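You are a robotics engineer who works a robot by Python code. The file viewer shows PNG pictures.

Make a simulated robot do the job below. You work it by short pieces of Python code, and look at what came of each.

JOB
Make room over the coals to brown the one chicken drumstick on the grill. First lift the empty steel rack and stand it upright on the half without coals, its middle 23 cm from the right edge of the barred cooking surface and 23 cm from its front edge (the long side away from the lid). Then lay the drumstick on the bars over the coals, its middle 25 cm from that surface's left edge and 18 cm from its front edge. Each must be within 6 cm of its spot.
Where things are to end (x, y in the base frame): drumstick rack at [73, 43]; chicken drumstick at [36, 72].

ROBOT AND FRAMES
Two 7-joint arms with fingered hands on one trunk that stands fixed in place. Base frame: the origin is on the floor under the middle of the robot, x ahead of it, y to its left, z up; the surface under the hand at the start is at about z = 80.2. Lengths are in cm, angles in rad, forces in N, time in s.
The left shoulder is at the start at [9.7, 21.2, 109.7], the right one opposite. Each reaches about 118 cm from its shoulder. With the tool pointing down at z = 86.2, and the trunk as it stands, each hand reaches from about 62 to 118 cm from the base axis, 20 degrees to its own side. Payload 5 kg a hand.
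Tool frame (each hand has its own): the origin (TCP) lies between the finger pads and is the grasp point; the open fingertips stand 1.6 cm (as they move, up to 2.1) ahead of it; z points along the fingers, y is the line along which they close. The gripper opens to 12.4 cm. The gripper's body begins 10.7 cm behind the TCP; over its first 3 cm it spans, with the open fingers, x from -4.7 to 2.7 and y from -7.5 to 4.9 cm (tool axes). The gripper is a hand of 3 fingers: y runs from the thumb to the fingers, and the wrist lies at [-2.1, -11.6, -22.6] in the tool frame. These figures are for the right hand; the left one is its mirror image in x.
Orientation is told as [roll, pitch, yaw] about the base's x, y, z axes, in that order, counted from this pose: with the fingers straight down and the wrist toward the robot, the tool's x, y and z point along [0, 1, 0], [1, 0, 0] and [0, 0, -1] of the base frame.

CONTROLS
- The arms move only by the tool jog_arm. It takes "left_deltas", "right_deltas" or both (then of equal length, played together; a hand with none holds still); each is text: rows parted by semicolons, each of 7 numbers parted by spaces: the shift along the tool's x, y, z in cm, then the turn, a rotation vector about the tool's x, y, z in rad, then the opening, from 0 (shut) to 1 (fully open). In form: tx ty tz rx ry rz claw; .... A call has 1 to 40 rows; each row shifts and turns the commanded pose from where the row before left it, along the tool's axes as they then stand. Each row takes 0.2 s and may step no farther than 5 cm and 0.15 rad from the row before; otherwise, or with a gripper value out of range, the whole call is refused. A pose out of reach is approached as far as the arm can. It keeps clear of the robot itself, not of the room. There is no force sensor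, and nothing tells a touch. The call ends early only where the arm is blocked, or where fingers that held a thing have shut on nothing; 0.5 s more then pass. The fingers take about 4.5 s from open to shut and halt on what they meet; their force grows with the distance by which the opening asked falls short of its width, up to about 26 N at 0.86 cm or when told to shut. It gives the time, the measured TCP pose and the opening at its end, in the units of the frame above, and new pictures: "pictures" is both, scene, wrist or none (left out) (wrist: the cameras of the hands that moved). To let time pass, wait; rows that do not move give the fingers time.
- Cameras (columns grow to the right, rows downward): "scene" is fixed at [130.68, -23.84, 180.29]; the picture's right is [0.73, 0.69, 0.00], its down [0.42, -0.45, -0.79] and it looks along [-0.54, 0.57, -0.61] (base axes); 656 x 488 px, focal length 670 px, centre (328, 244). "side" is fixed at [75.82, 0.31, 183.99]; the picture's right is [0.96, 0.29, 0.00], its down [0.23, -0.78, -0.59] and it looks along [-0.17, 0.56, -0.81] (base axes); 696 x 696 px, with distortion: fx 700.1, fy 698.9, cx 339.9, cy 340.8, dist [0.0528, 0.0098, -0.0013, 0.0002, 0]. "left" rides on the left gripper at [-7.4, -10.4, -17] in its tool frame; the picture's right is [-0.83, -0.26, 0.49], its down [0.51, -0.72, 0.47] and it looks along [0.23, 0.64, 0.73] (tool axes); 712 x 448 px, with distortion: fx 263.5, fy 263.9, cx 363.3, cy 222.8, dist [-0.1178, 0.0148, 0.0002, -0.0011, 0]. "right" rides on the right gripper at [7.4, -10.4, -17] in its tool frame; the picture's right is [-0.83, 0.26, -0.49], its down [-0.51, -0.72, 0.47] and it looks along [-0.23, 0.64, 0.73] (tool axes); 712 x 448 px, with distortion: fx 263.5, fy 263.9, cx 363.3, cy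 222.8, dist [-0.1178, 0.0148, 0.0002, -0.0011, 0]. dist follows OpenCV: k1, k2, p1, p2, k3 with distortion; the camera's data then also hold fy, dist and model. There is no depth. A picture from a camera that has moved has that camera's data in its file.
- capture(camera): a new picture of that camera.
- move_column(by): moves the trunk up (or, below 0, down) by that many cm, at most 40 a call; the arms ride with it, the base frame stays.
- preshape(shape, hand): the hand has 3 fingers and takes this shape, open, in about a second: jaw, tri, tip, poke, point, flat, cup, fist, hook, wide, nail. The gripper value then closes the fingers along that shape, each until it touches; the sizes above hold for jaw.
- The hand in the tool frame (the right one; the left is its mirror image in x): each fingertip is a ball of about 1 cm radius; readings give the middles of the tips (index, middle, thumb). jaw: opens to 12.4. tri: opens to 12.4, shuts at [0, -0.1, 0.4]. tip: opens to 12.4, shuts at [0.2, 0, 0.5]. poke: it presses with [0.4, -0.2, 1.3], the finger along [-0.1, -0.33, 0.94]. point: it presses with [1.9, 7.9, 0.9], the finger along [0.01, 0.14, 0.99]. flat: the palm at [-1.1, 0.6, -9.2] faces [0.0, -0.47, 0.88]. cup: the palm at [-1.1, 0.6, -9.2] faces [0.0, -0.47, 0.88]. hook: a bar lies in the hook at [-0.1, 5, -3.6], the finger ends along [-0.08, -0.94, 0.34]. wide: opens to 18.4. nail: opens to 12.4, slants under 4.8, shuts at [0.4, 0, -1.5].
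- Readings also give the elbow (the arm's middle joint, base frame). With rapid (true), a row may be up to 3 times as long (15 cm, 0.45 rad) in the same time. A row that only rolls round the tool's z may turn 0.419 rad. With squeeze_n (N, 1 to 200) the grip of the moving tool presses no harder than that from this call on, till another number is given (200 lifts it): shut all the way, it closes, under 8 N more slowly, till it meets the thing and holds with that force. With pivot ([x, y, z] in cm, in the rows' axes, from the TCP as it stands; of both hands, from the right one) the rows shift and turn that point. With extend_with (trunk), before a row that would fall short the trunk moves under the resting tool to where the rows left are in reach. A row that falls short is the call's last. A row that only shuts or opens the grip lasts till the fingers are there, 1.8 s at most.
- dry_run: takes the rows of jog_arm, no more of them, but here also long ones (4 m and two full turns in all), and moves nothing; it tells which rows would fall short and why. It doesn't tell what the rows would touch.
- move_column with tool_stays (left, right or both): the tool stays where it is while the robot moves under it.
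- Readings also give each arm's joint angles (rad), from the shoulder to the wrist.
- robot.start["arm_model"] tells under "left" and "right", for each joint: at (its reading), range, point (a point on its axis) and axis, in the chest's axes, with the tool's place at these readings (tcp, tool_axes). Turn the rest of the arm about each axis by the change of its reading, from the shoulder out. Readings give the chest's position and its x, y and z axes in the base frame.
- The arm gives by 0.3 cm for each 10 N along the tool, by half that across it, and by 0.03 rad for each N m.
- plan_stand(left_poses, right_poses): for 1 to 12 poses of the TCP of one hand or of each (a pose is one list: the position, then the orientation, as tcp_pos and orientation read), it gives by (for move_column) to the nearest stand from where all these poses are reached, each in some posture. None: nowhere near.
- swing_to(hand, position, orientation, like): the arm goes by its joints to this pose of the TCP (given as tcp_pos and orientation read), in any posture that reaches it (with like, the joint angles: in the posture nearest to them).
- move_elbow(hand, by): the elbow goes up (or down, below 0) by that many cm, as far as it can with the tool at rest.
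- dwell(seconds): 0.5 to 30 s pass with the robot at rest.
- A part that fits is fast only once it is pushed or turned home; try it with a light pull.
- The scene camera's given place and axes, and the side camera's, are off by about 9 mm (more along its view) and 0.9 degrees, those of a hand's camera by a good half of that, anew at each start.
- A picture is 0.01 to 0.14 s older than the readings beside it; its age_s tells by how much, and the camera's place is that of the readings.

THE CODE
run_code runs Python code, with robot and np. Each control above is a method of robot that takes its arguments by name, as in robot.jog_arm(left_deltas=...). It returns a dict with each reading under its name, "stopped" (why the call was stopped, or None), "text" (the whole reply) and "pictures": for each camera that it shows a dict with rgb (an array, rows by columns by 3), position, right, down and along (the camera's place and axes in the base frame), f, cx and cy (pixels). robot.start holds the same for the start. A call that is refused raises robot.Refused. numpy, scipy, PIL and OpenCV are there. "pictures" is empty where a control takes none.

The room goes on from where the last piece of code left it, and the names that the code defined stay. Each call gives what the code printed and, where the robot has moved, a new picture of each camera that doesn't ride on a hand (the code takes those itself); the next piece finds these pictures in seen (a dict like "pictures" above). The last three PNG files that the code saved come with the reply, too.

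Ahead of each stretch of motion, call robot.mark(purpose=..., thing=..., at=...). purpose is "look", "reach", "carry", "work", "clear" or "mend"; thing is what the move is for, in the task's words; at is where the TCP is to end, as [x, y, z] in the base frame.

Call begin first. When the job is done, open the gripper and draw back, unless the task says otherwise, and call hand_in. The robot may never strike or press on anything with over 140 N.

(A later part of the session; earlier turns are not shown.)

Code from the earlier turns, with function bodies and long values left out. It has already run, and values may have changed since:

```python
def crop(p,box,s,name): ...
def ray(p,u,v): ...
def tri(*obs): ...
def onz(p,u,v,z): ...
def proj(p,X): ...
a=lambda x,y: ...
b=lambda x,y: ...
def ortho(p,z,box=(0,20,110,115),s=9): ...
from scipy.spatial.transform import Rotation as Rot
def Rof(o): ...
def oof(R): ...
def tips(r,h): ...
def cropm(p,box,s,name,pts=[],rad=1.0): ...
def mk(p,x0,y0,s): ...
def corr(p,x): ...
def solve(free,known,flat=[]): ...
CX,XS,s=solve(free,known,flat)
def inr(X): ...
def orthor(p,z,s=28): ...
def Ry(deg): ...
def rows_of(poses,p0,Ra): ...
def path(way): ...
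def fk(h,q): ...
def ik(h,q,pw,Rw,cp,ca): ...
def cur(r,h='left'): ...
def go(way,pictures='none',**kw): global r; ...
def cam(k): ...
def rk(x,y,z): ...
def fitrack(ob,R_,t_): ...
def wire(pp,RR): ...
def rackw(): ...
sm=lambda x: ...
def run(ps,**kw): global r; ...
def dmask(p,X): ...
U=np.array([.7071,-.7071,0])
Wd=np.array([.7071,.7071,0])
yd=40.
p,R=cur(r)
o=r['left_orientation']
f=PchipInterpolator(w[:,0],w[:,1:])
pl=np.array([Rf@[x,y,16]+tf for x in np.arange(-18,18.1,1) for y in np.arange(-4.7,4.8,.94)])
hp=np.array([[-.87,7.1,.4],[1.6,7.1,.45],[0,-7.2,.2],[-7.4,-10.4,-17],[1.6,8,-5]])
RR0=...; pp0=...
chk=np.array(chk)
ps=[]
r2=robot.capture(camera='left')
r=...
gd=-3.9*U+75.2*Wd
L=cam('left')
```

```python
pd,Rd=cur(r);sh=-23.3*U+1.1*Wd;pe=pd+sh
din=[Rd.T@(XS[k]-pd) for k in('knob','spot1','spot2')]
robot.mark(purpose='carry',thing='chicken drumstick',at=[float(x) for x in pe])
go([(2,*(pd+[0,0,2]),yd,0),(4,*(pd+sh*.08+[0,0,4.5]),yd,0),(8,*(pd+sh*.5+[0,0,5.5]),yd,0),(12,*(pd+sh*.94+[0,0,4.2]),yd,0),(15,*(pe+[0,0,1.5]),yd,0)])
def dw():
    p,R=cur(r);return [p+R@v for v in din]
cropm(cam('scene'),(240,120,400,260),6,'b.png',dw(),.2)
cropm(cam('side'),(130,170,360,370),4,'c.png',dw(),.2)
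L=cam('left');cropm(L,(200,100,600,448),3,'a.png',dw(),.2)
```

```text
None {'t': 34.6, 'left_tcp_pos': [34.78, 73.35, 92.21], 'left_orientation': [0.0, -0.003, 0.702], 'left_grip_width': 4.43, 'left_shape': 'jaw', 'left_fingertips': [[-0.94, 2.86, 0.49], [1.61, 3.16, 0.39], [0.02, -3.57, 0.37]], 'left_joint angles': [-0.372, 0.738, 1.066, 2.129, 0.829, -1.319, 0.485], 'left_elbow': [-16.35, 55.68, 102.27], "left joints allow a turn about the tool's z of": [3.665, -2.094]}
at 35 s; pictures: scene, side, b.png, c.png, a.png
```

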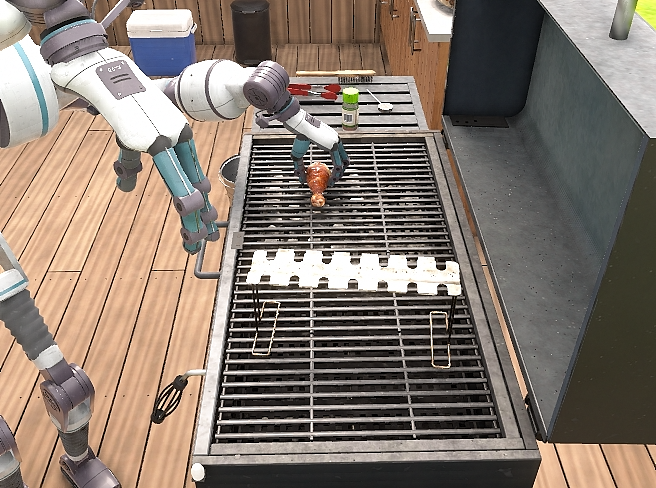

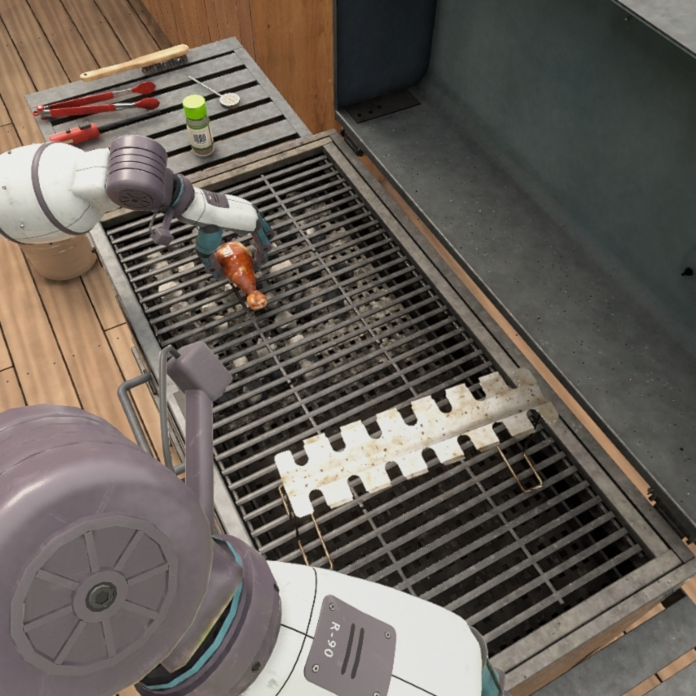

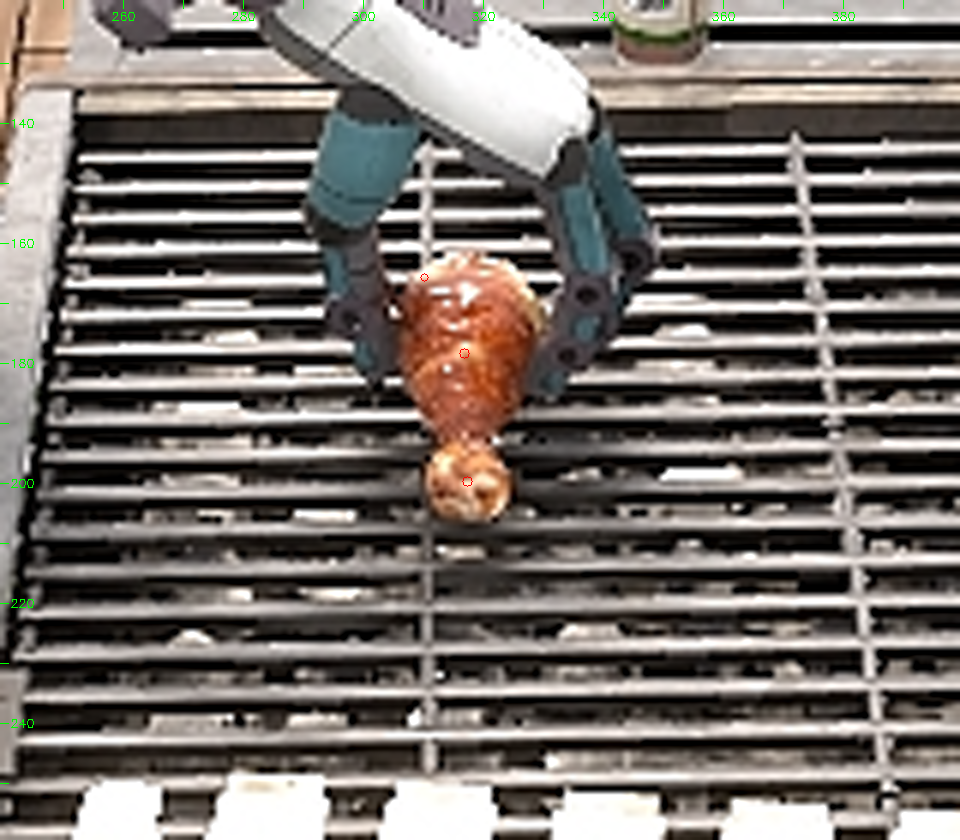

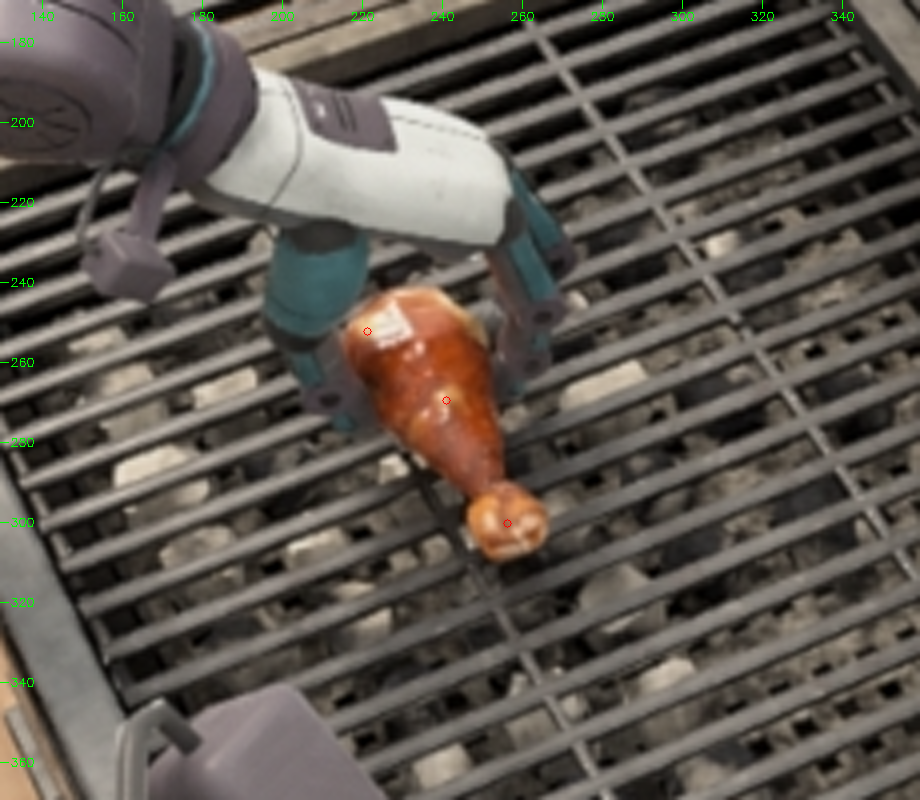

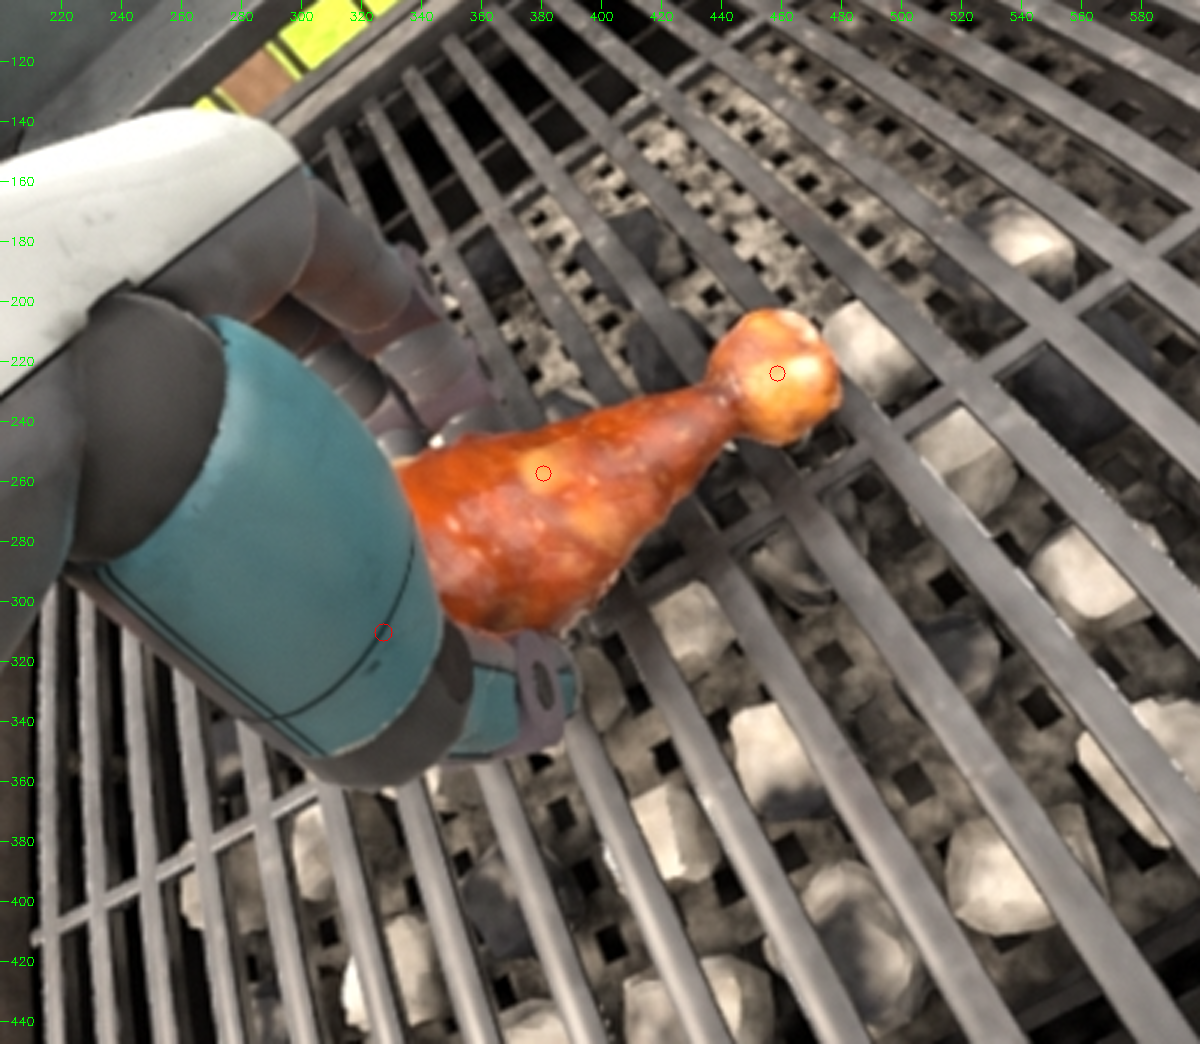

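```python
go([(3,*(pe+[0,0,.03]),yd,0)])
p,R=cur(r);up=p+[-2,-2,20]
robot.mark(purpose='clear',thing='chicken drumstick',at=[float(x) for x in up])
yc=np.degrees(r['left_orientation'][2])
run([(p,R,.72)]+path([(0,*p,yc,.72),(3,*(p+[0,0,5.5]),yc,.85),(9,*up,yc,1)]))
sc,sd=cam('scene'),cam('side')
T=[[36,72,90.8],[73,43,104.8]]
cropm(sc,(210,110,510,400),4,'b.png',T,.5)
cropm(sd,(100,150,620,620),2,'c.png',T,.5)
L=cam('left');cropm(L,(0,0,712,448),2,'a.png',T,.5)
```

```text
None {'t': 35.6, 'left_tcp_pos': [34.8, 73.17, 90.88], 'left_orientation': [0.0, -0.003, 0.702], 'left_grip_width': 4.43, 'left_shape': 'jaw', 'left_fingertips': [[-0.94, 2.86, 0.49], [1.61, 3.16, 0.39], [0.02, -3.57, 0.37]], 'left_joint angles': [-0.368, 0.726, 1.04, 2.124, 0.81, -1.299, 0.485], 'left_elbow': [-16.52, 55.58, 101.76], "left joints allow a turn about the tool's z of": [3.665, -2.094]}
None {'t': 39.6, 'left_tcp_pos': [32.68, 71.26, 110.89], 'left_orientation': [-0.003, 0.005, 0.701], 'left_grip_width': 12.2, 'left_shape': 'jaw', 'left_fingertips': [[-0.9, 7.04, 0.41], [1.61, 7.2, 0.47], [-0.01, -7.16, 0.19]], 'left_joint angles': [-0.377, 0.895, 1.431, 2.211, 1.082, -1.676, 0.52], 'left_elbow': [-12.74, 60.55, 107.33], "left joints allow a turn about the tool's z of": [2.443, -1.222]}
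at 40 s; pictures: scene, side, b.png, c.png, a.png
```

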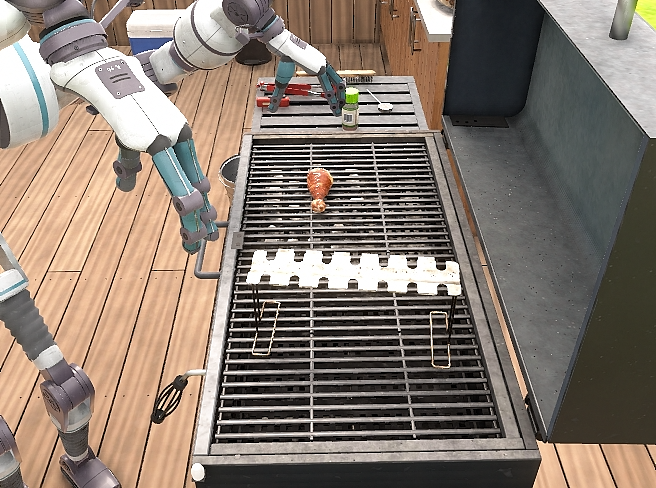

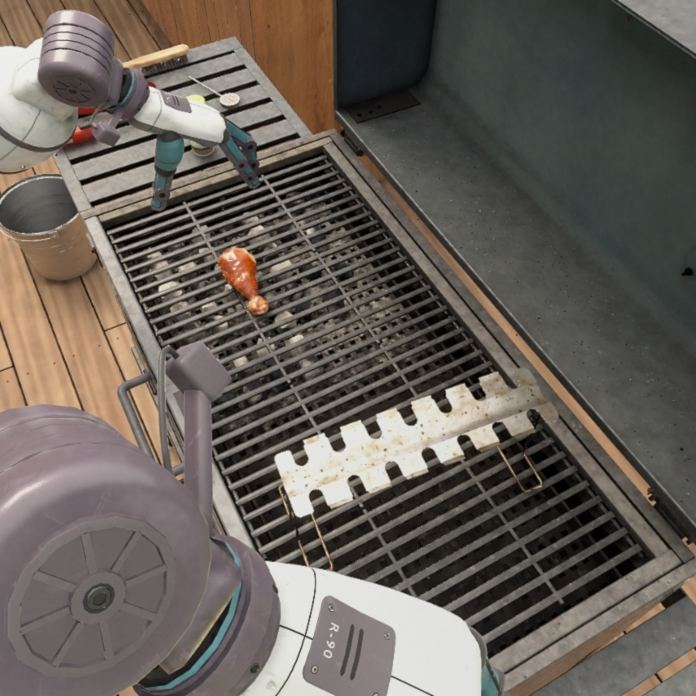

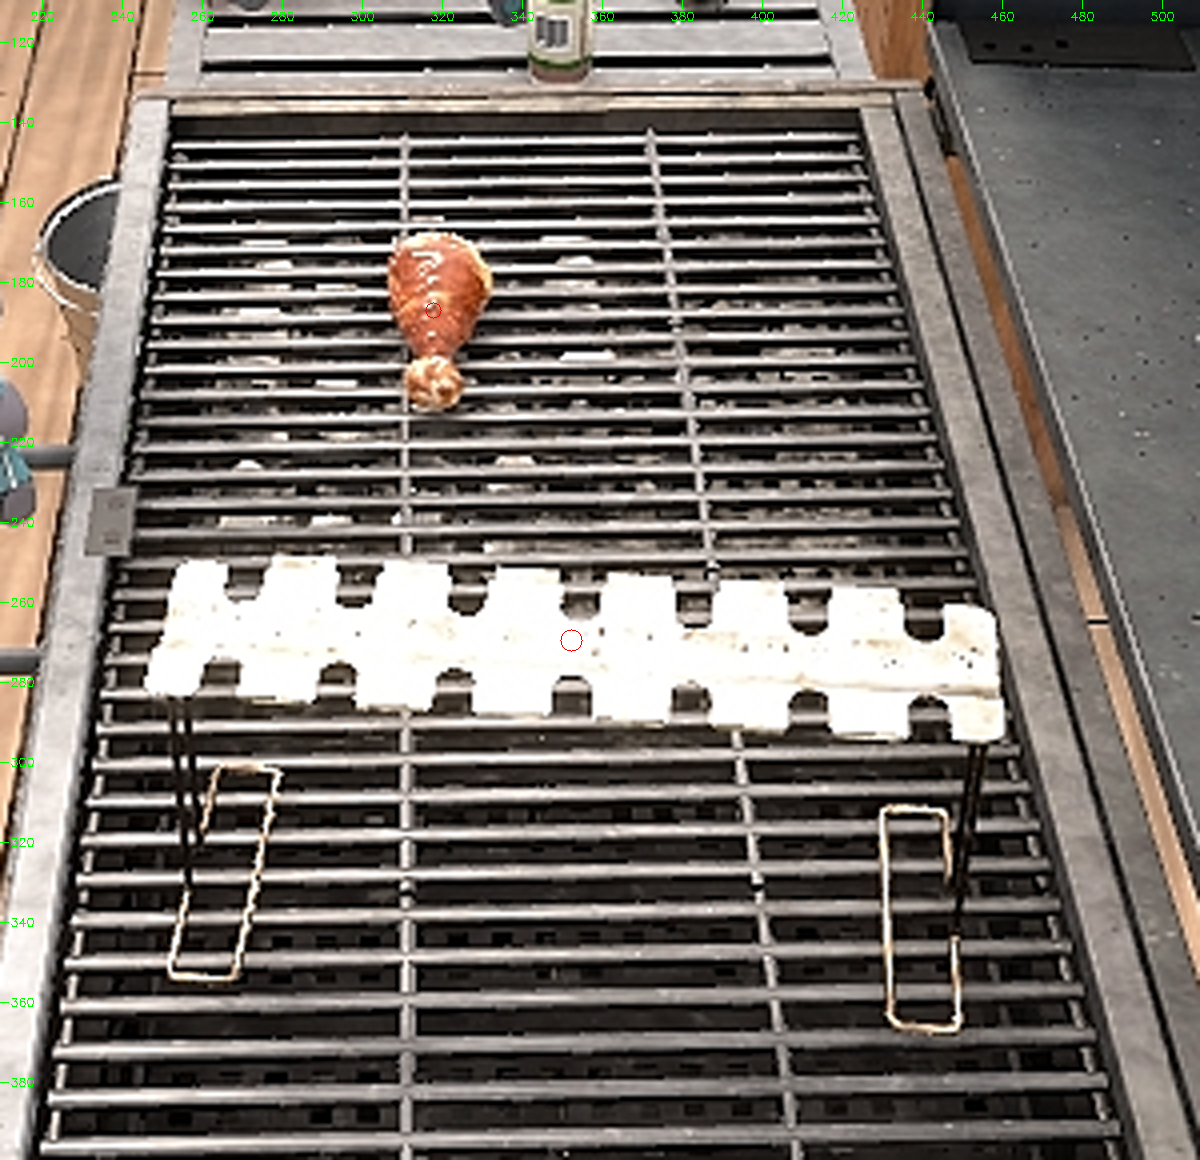

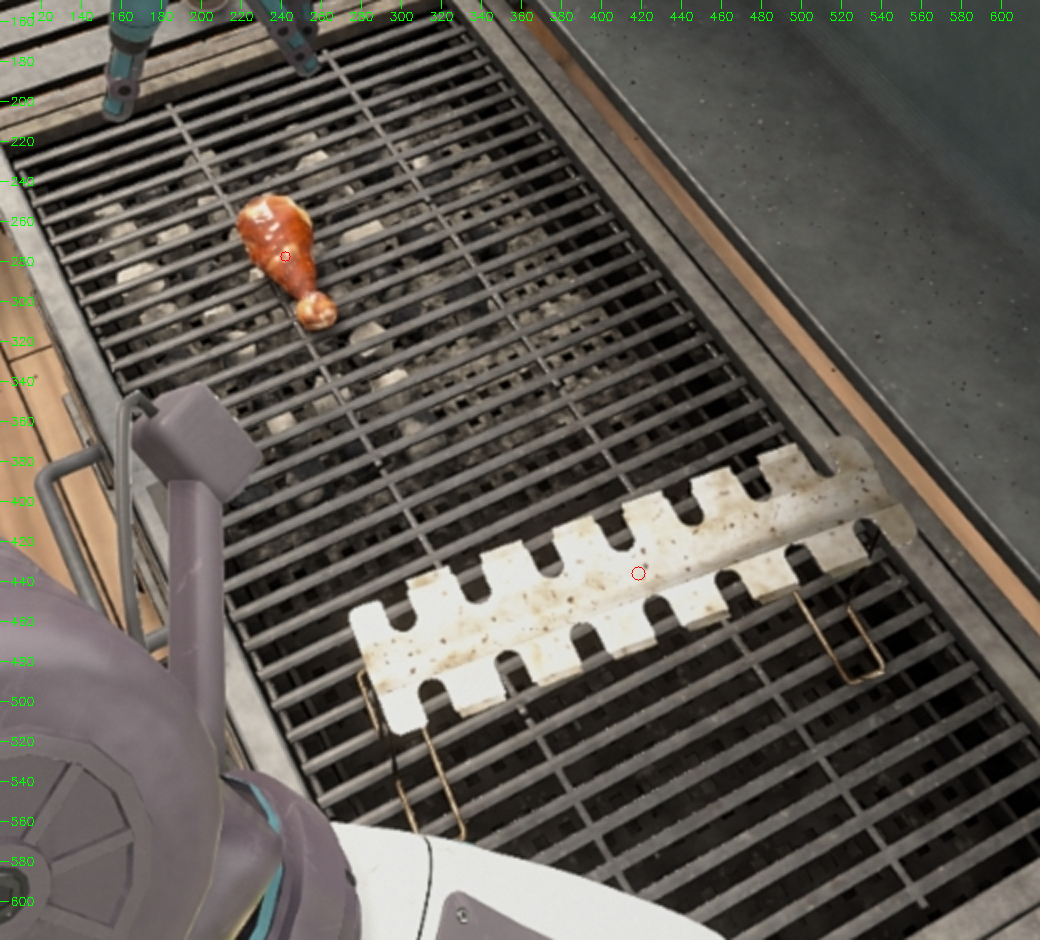

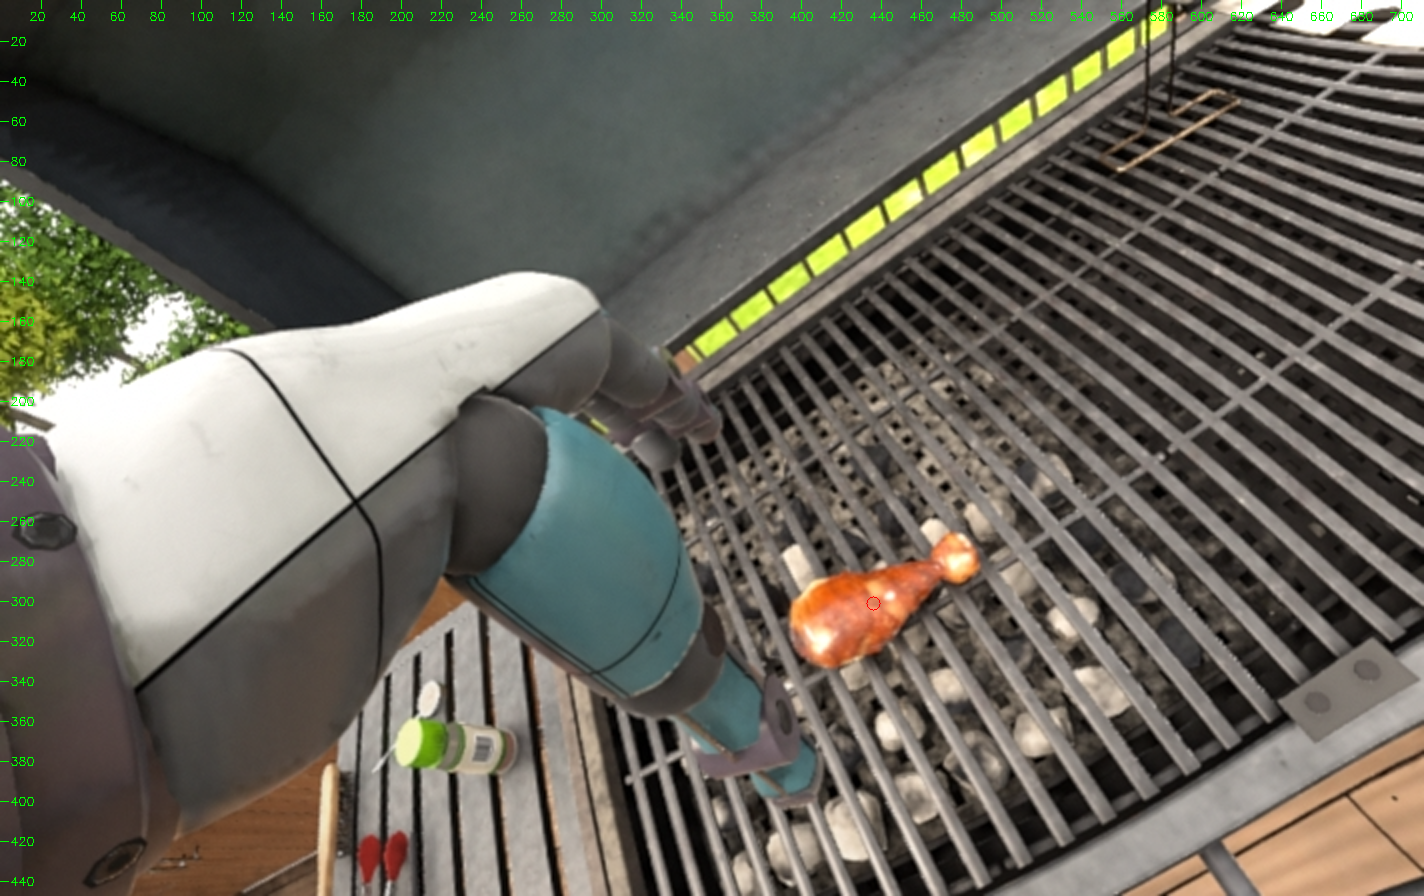

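Request:
hand_in()

```text
Handed in.
```

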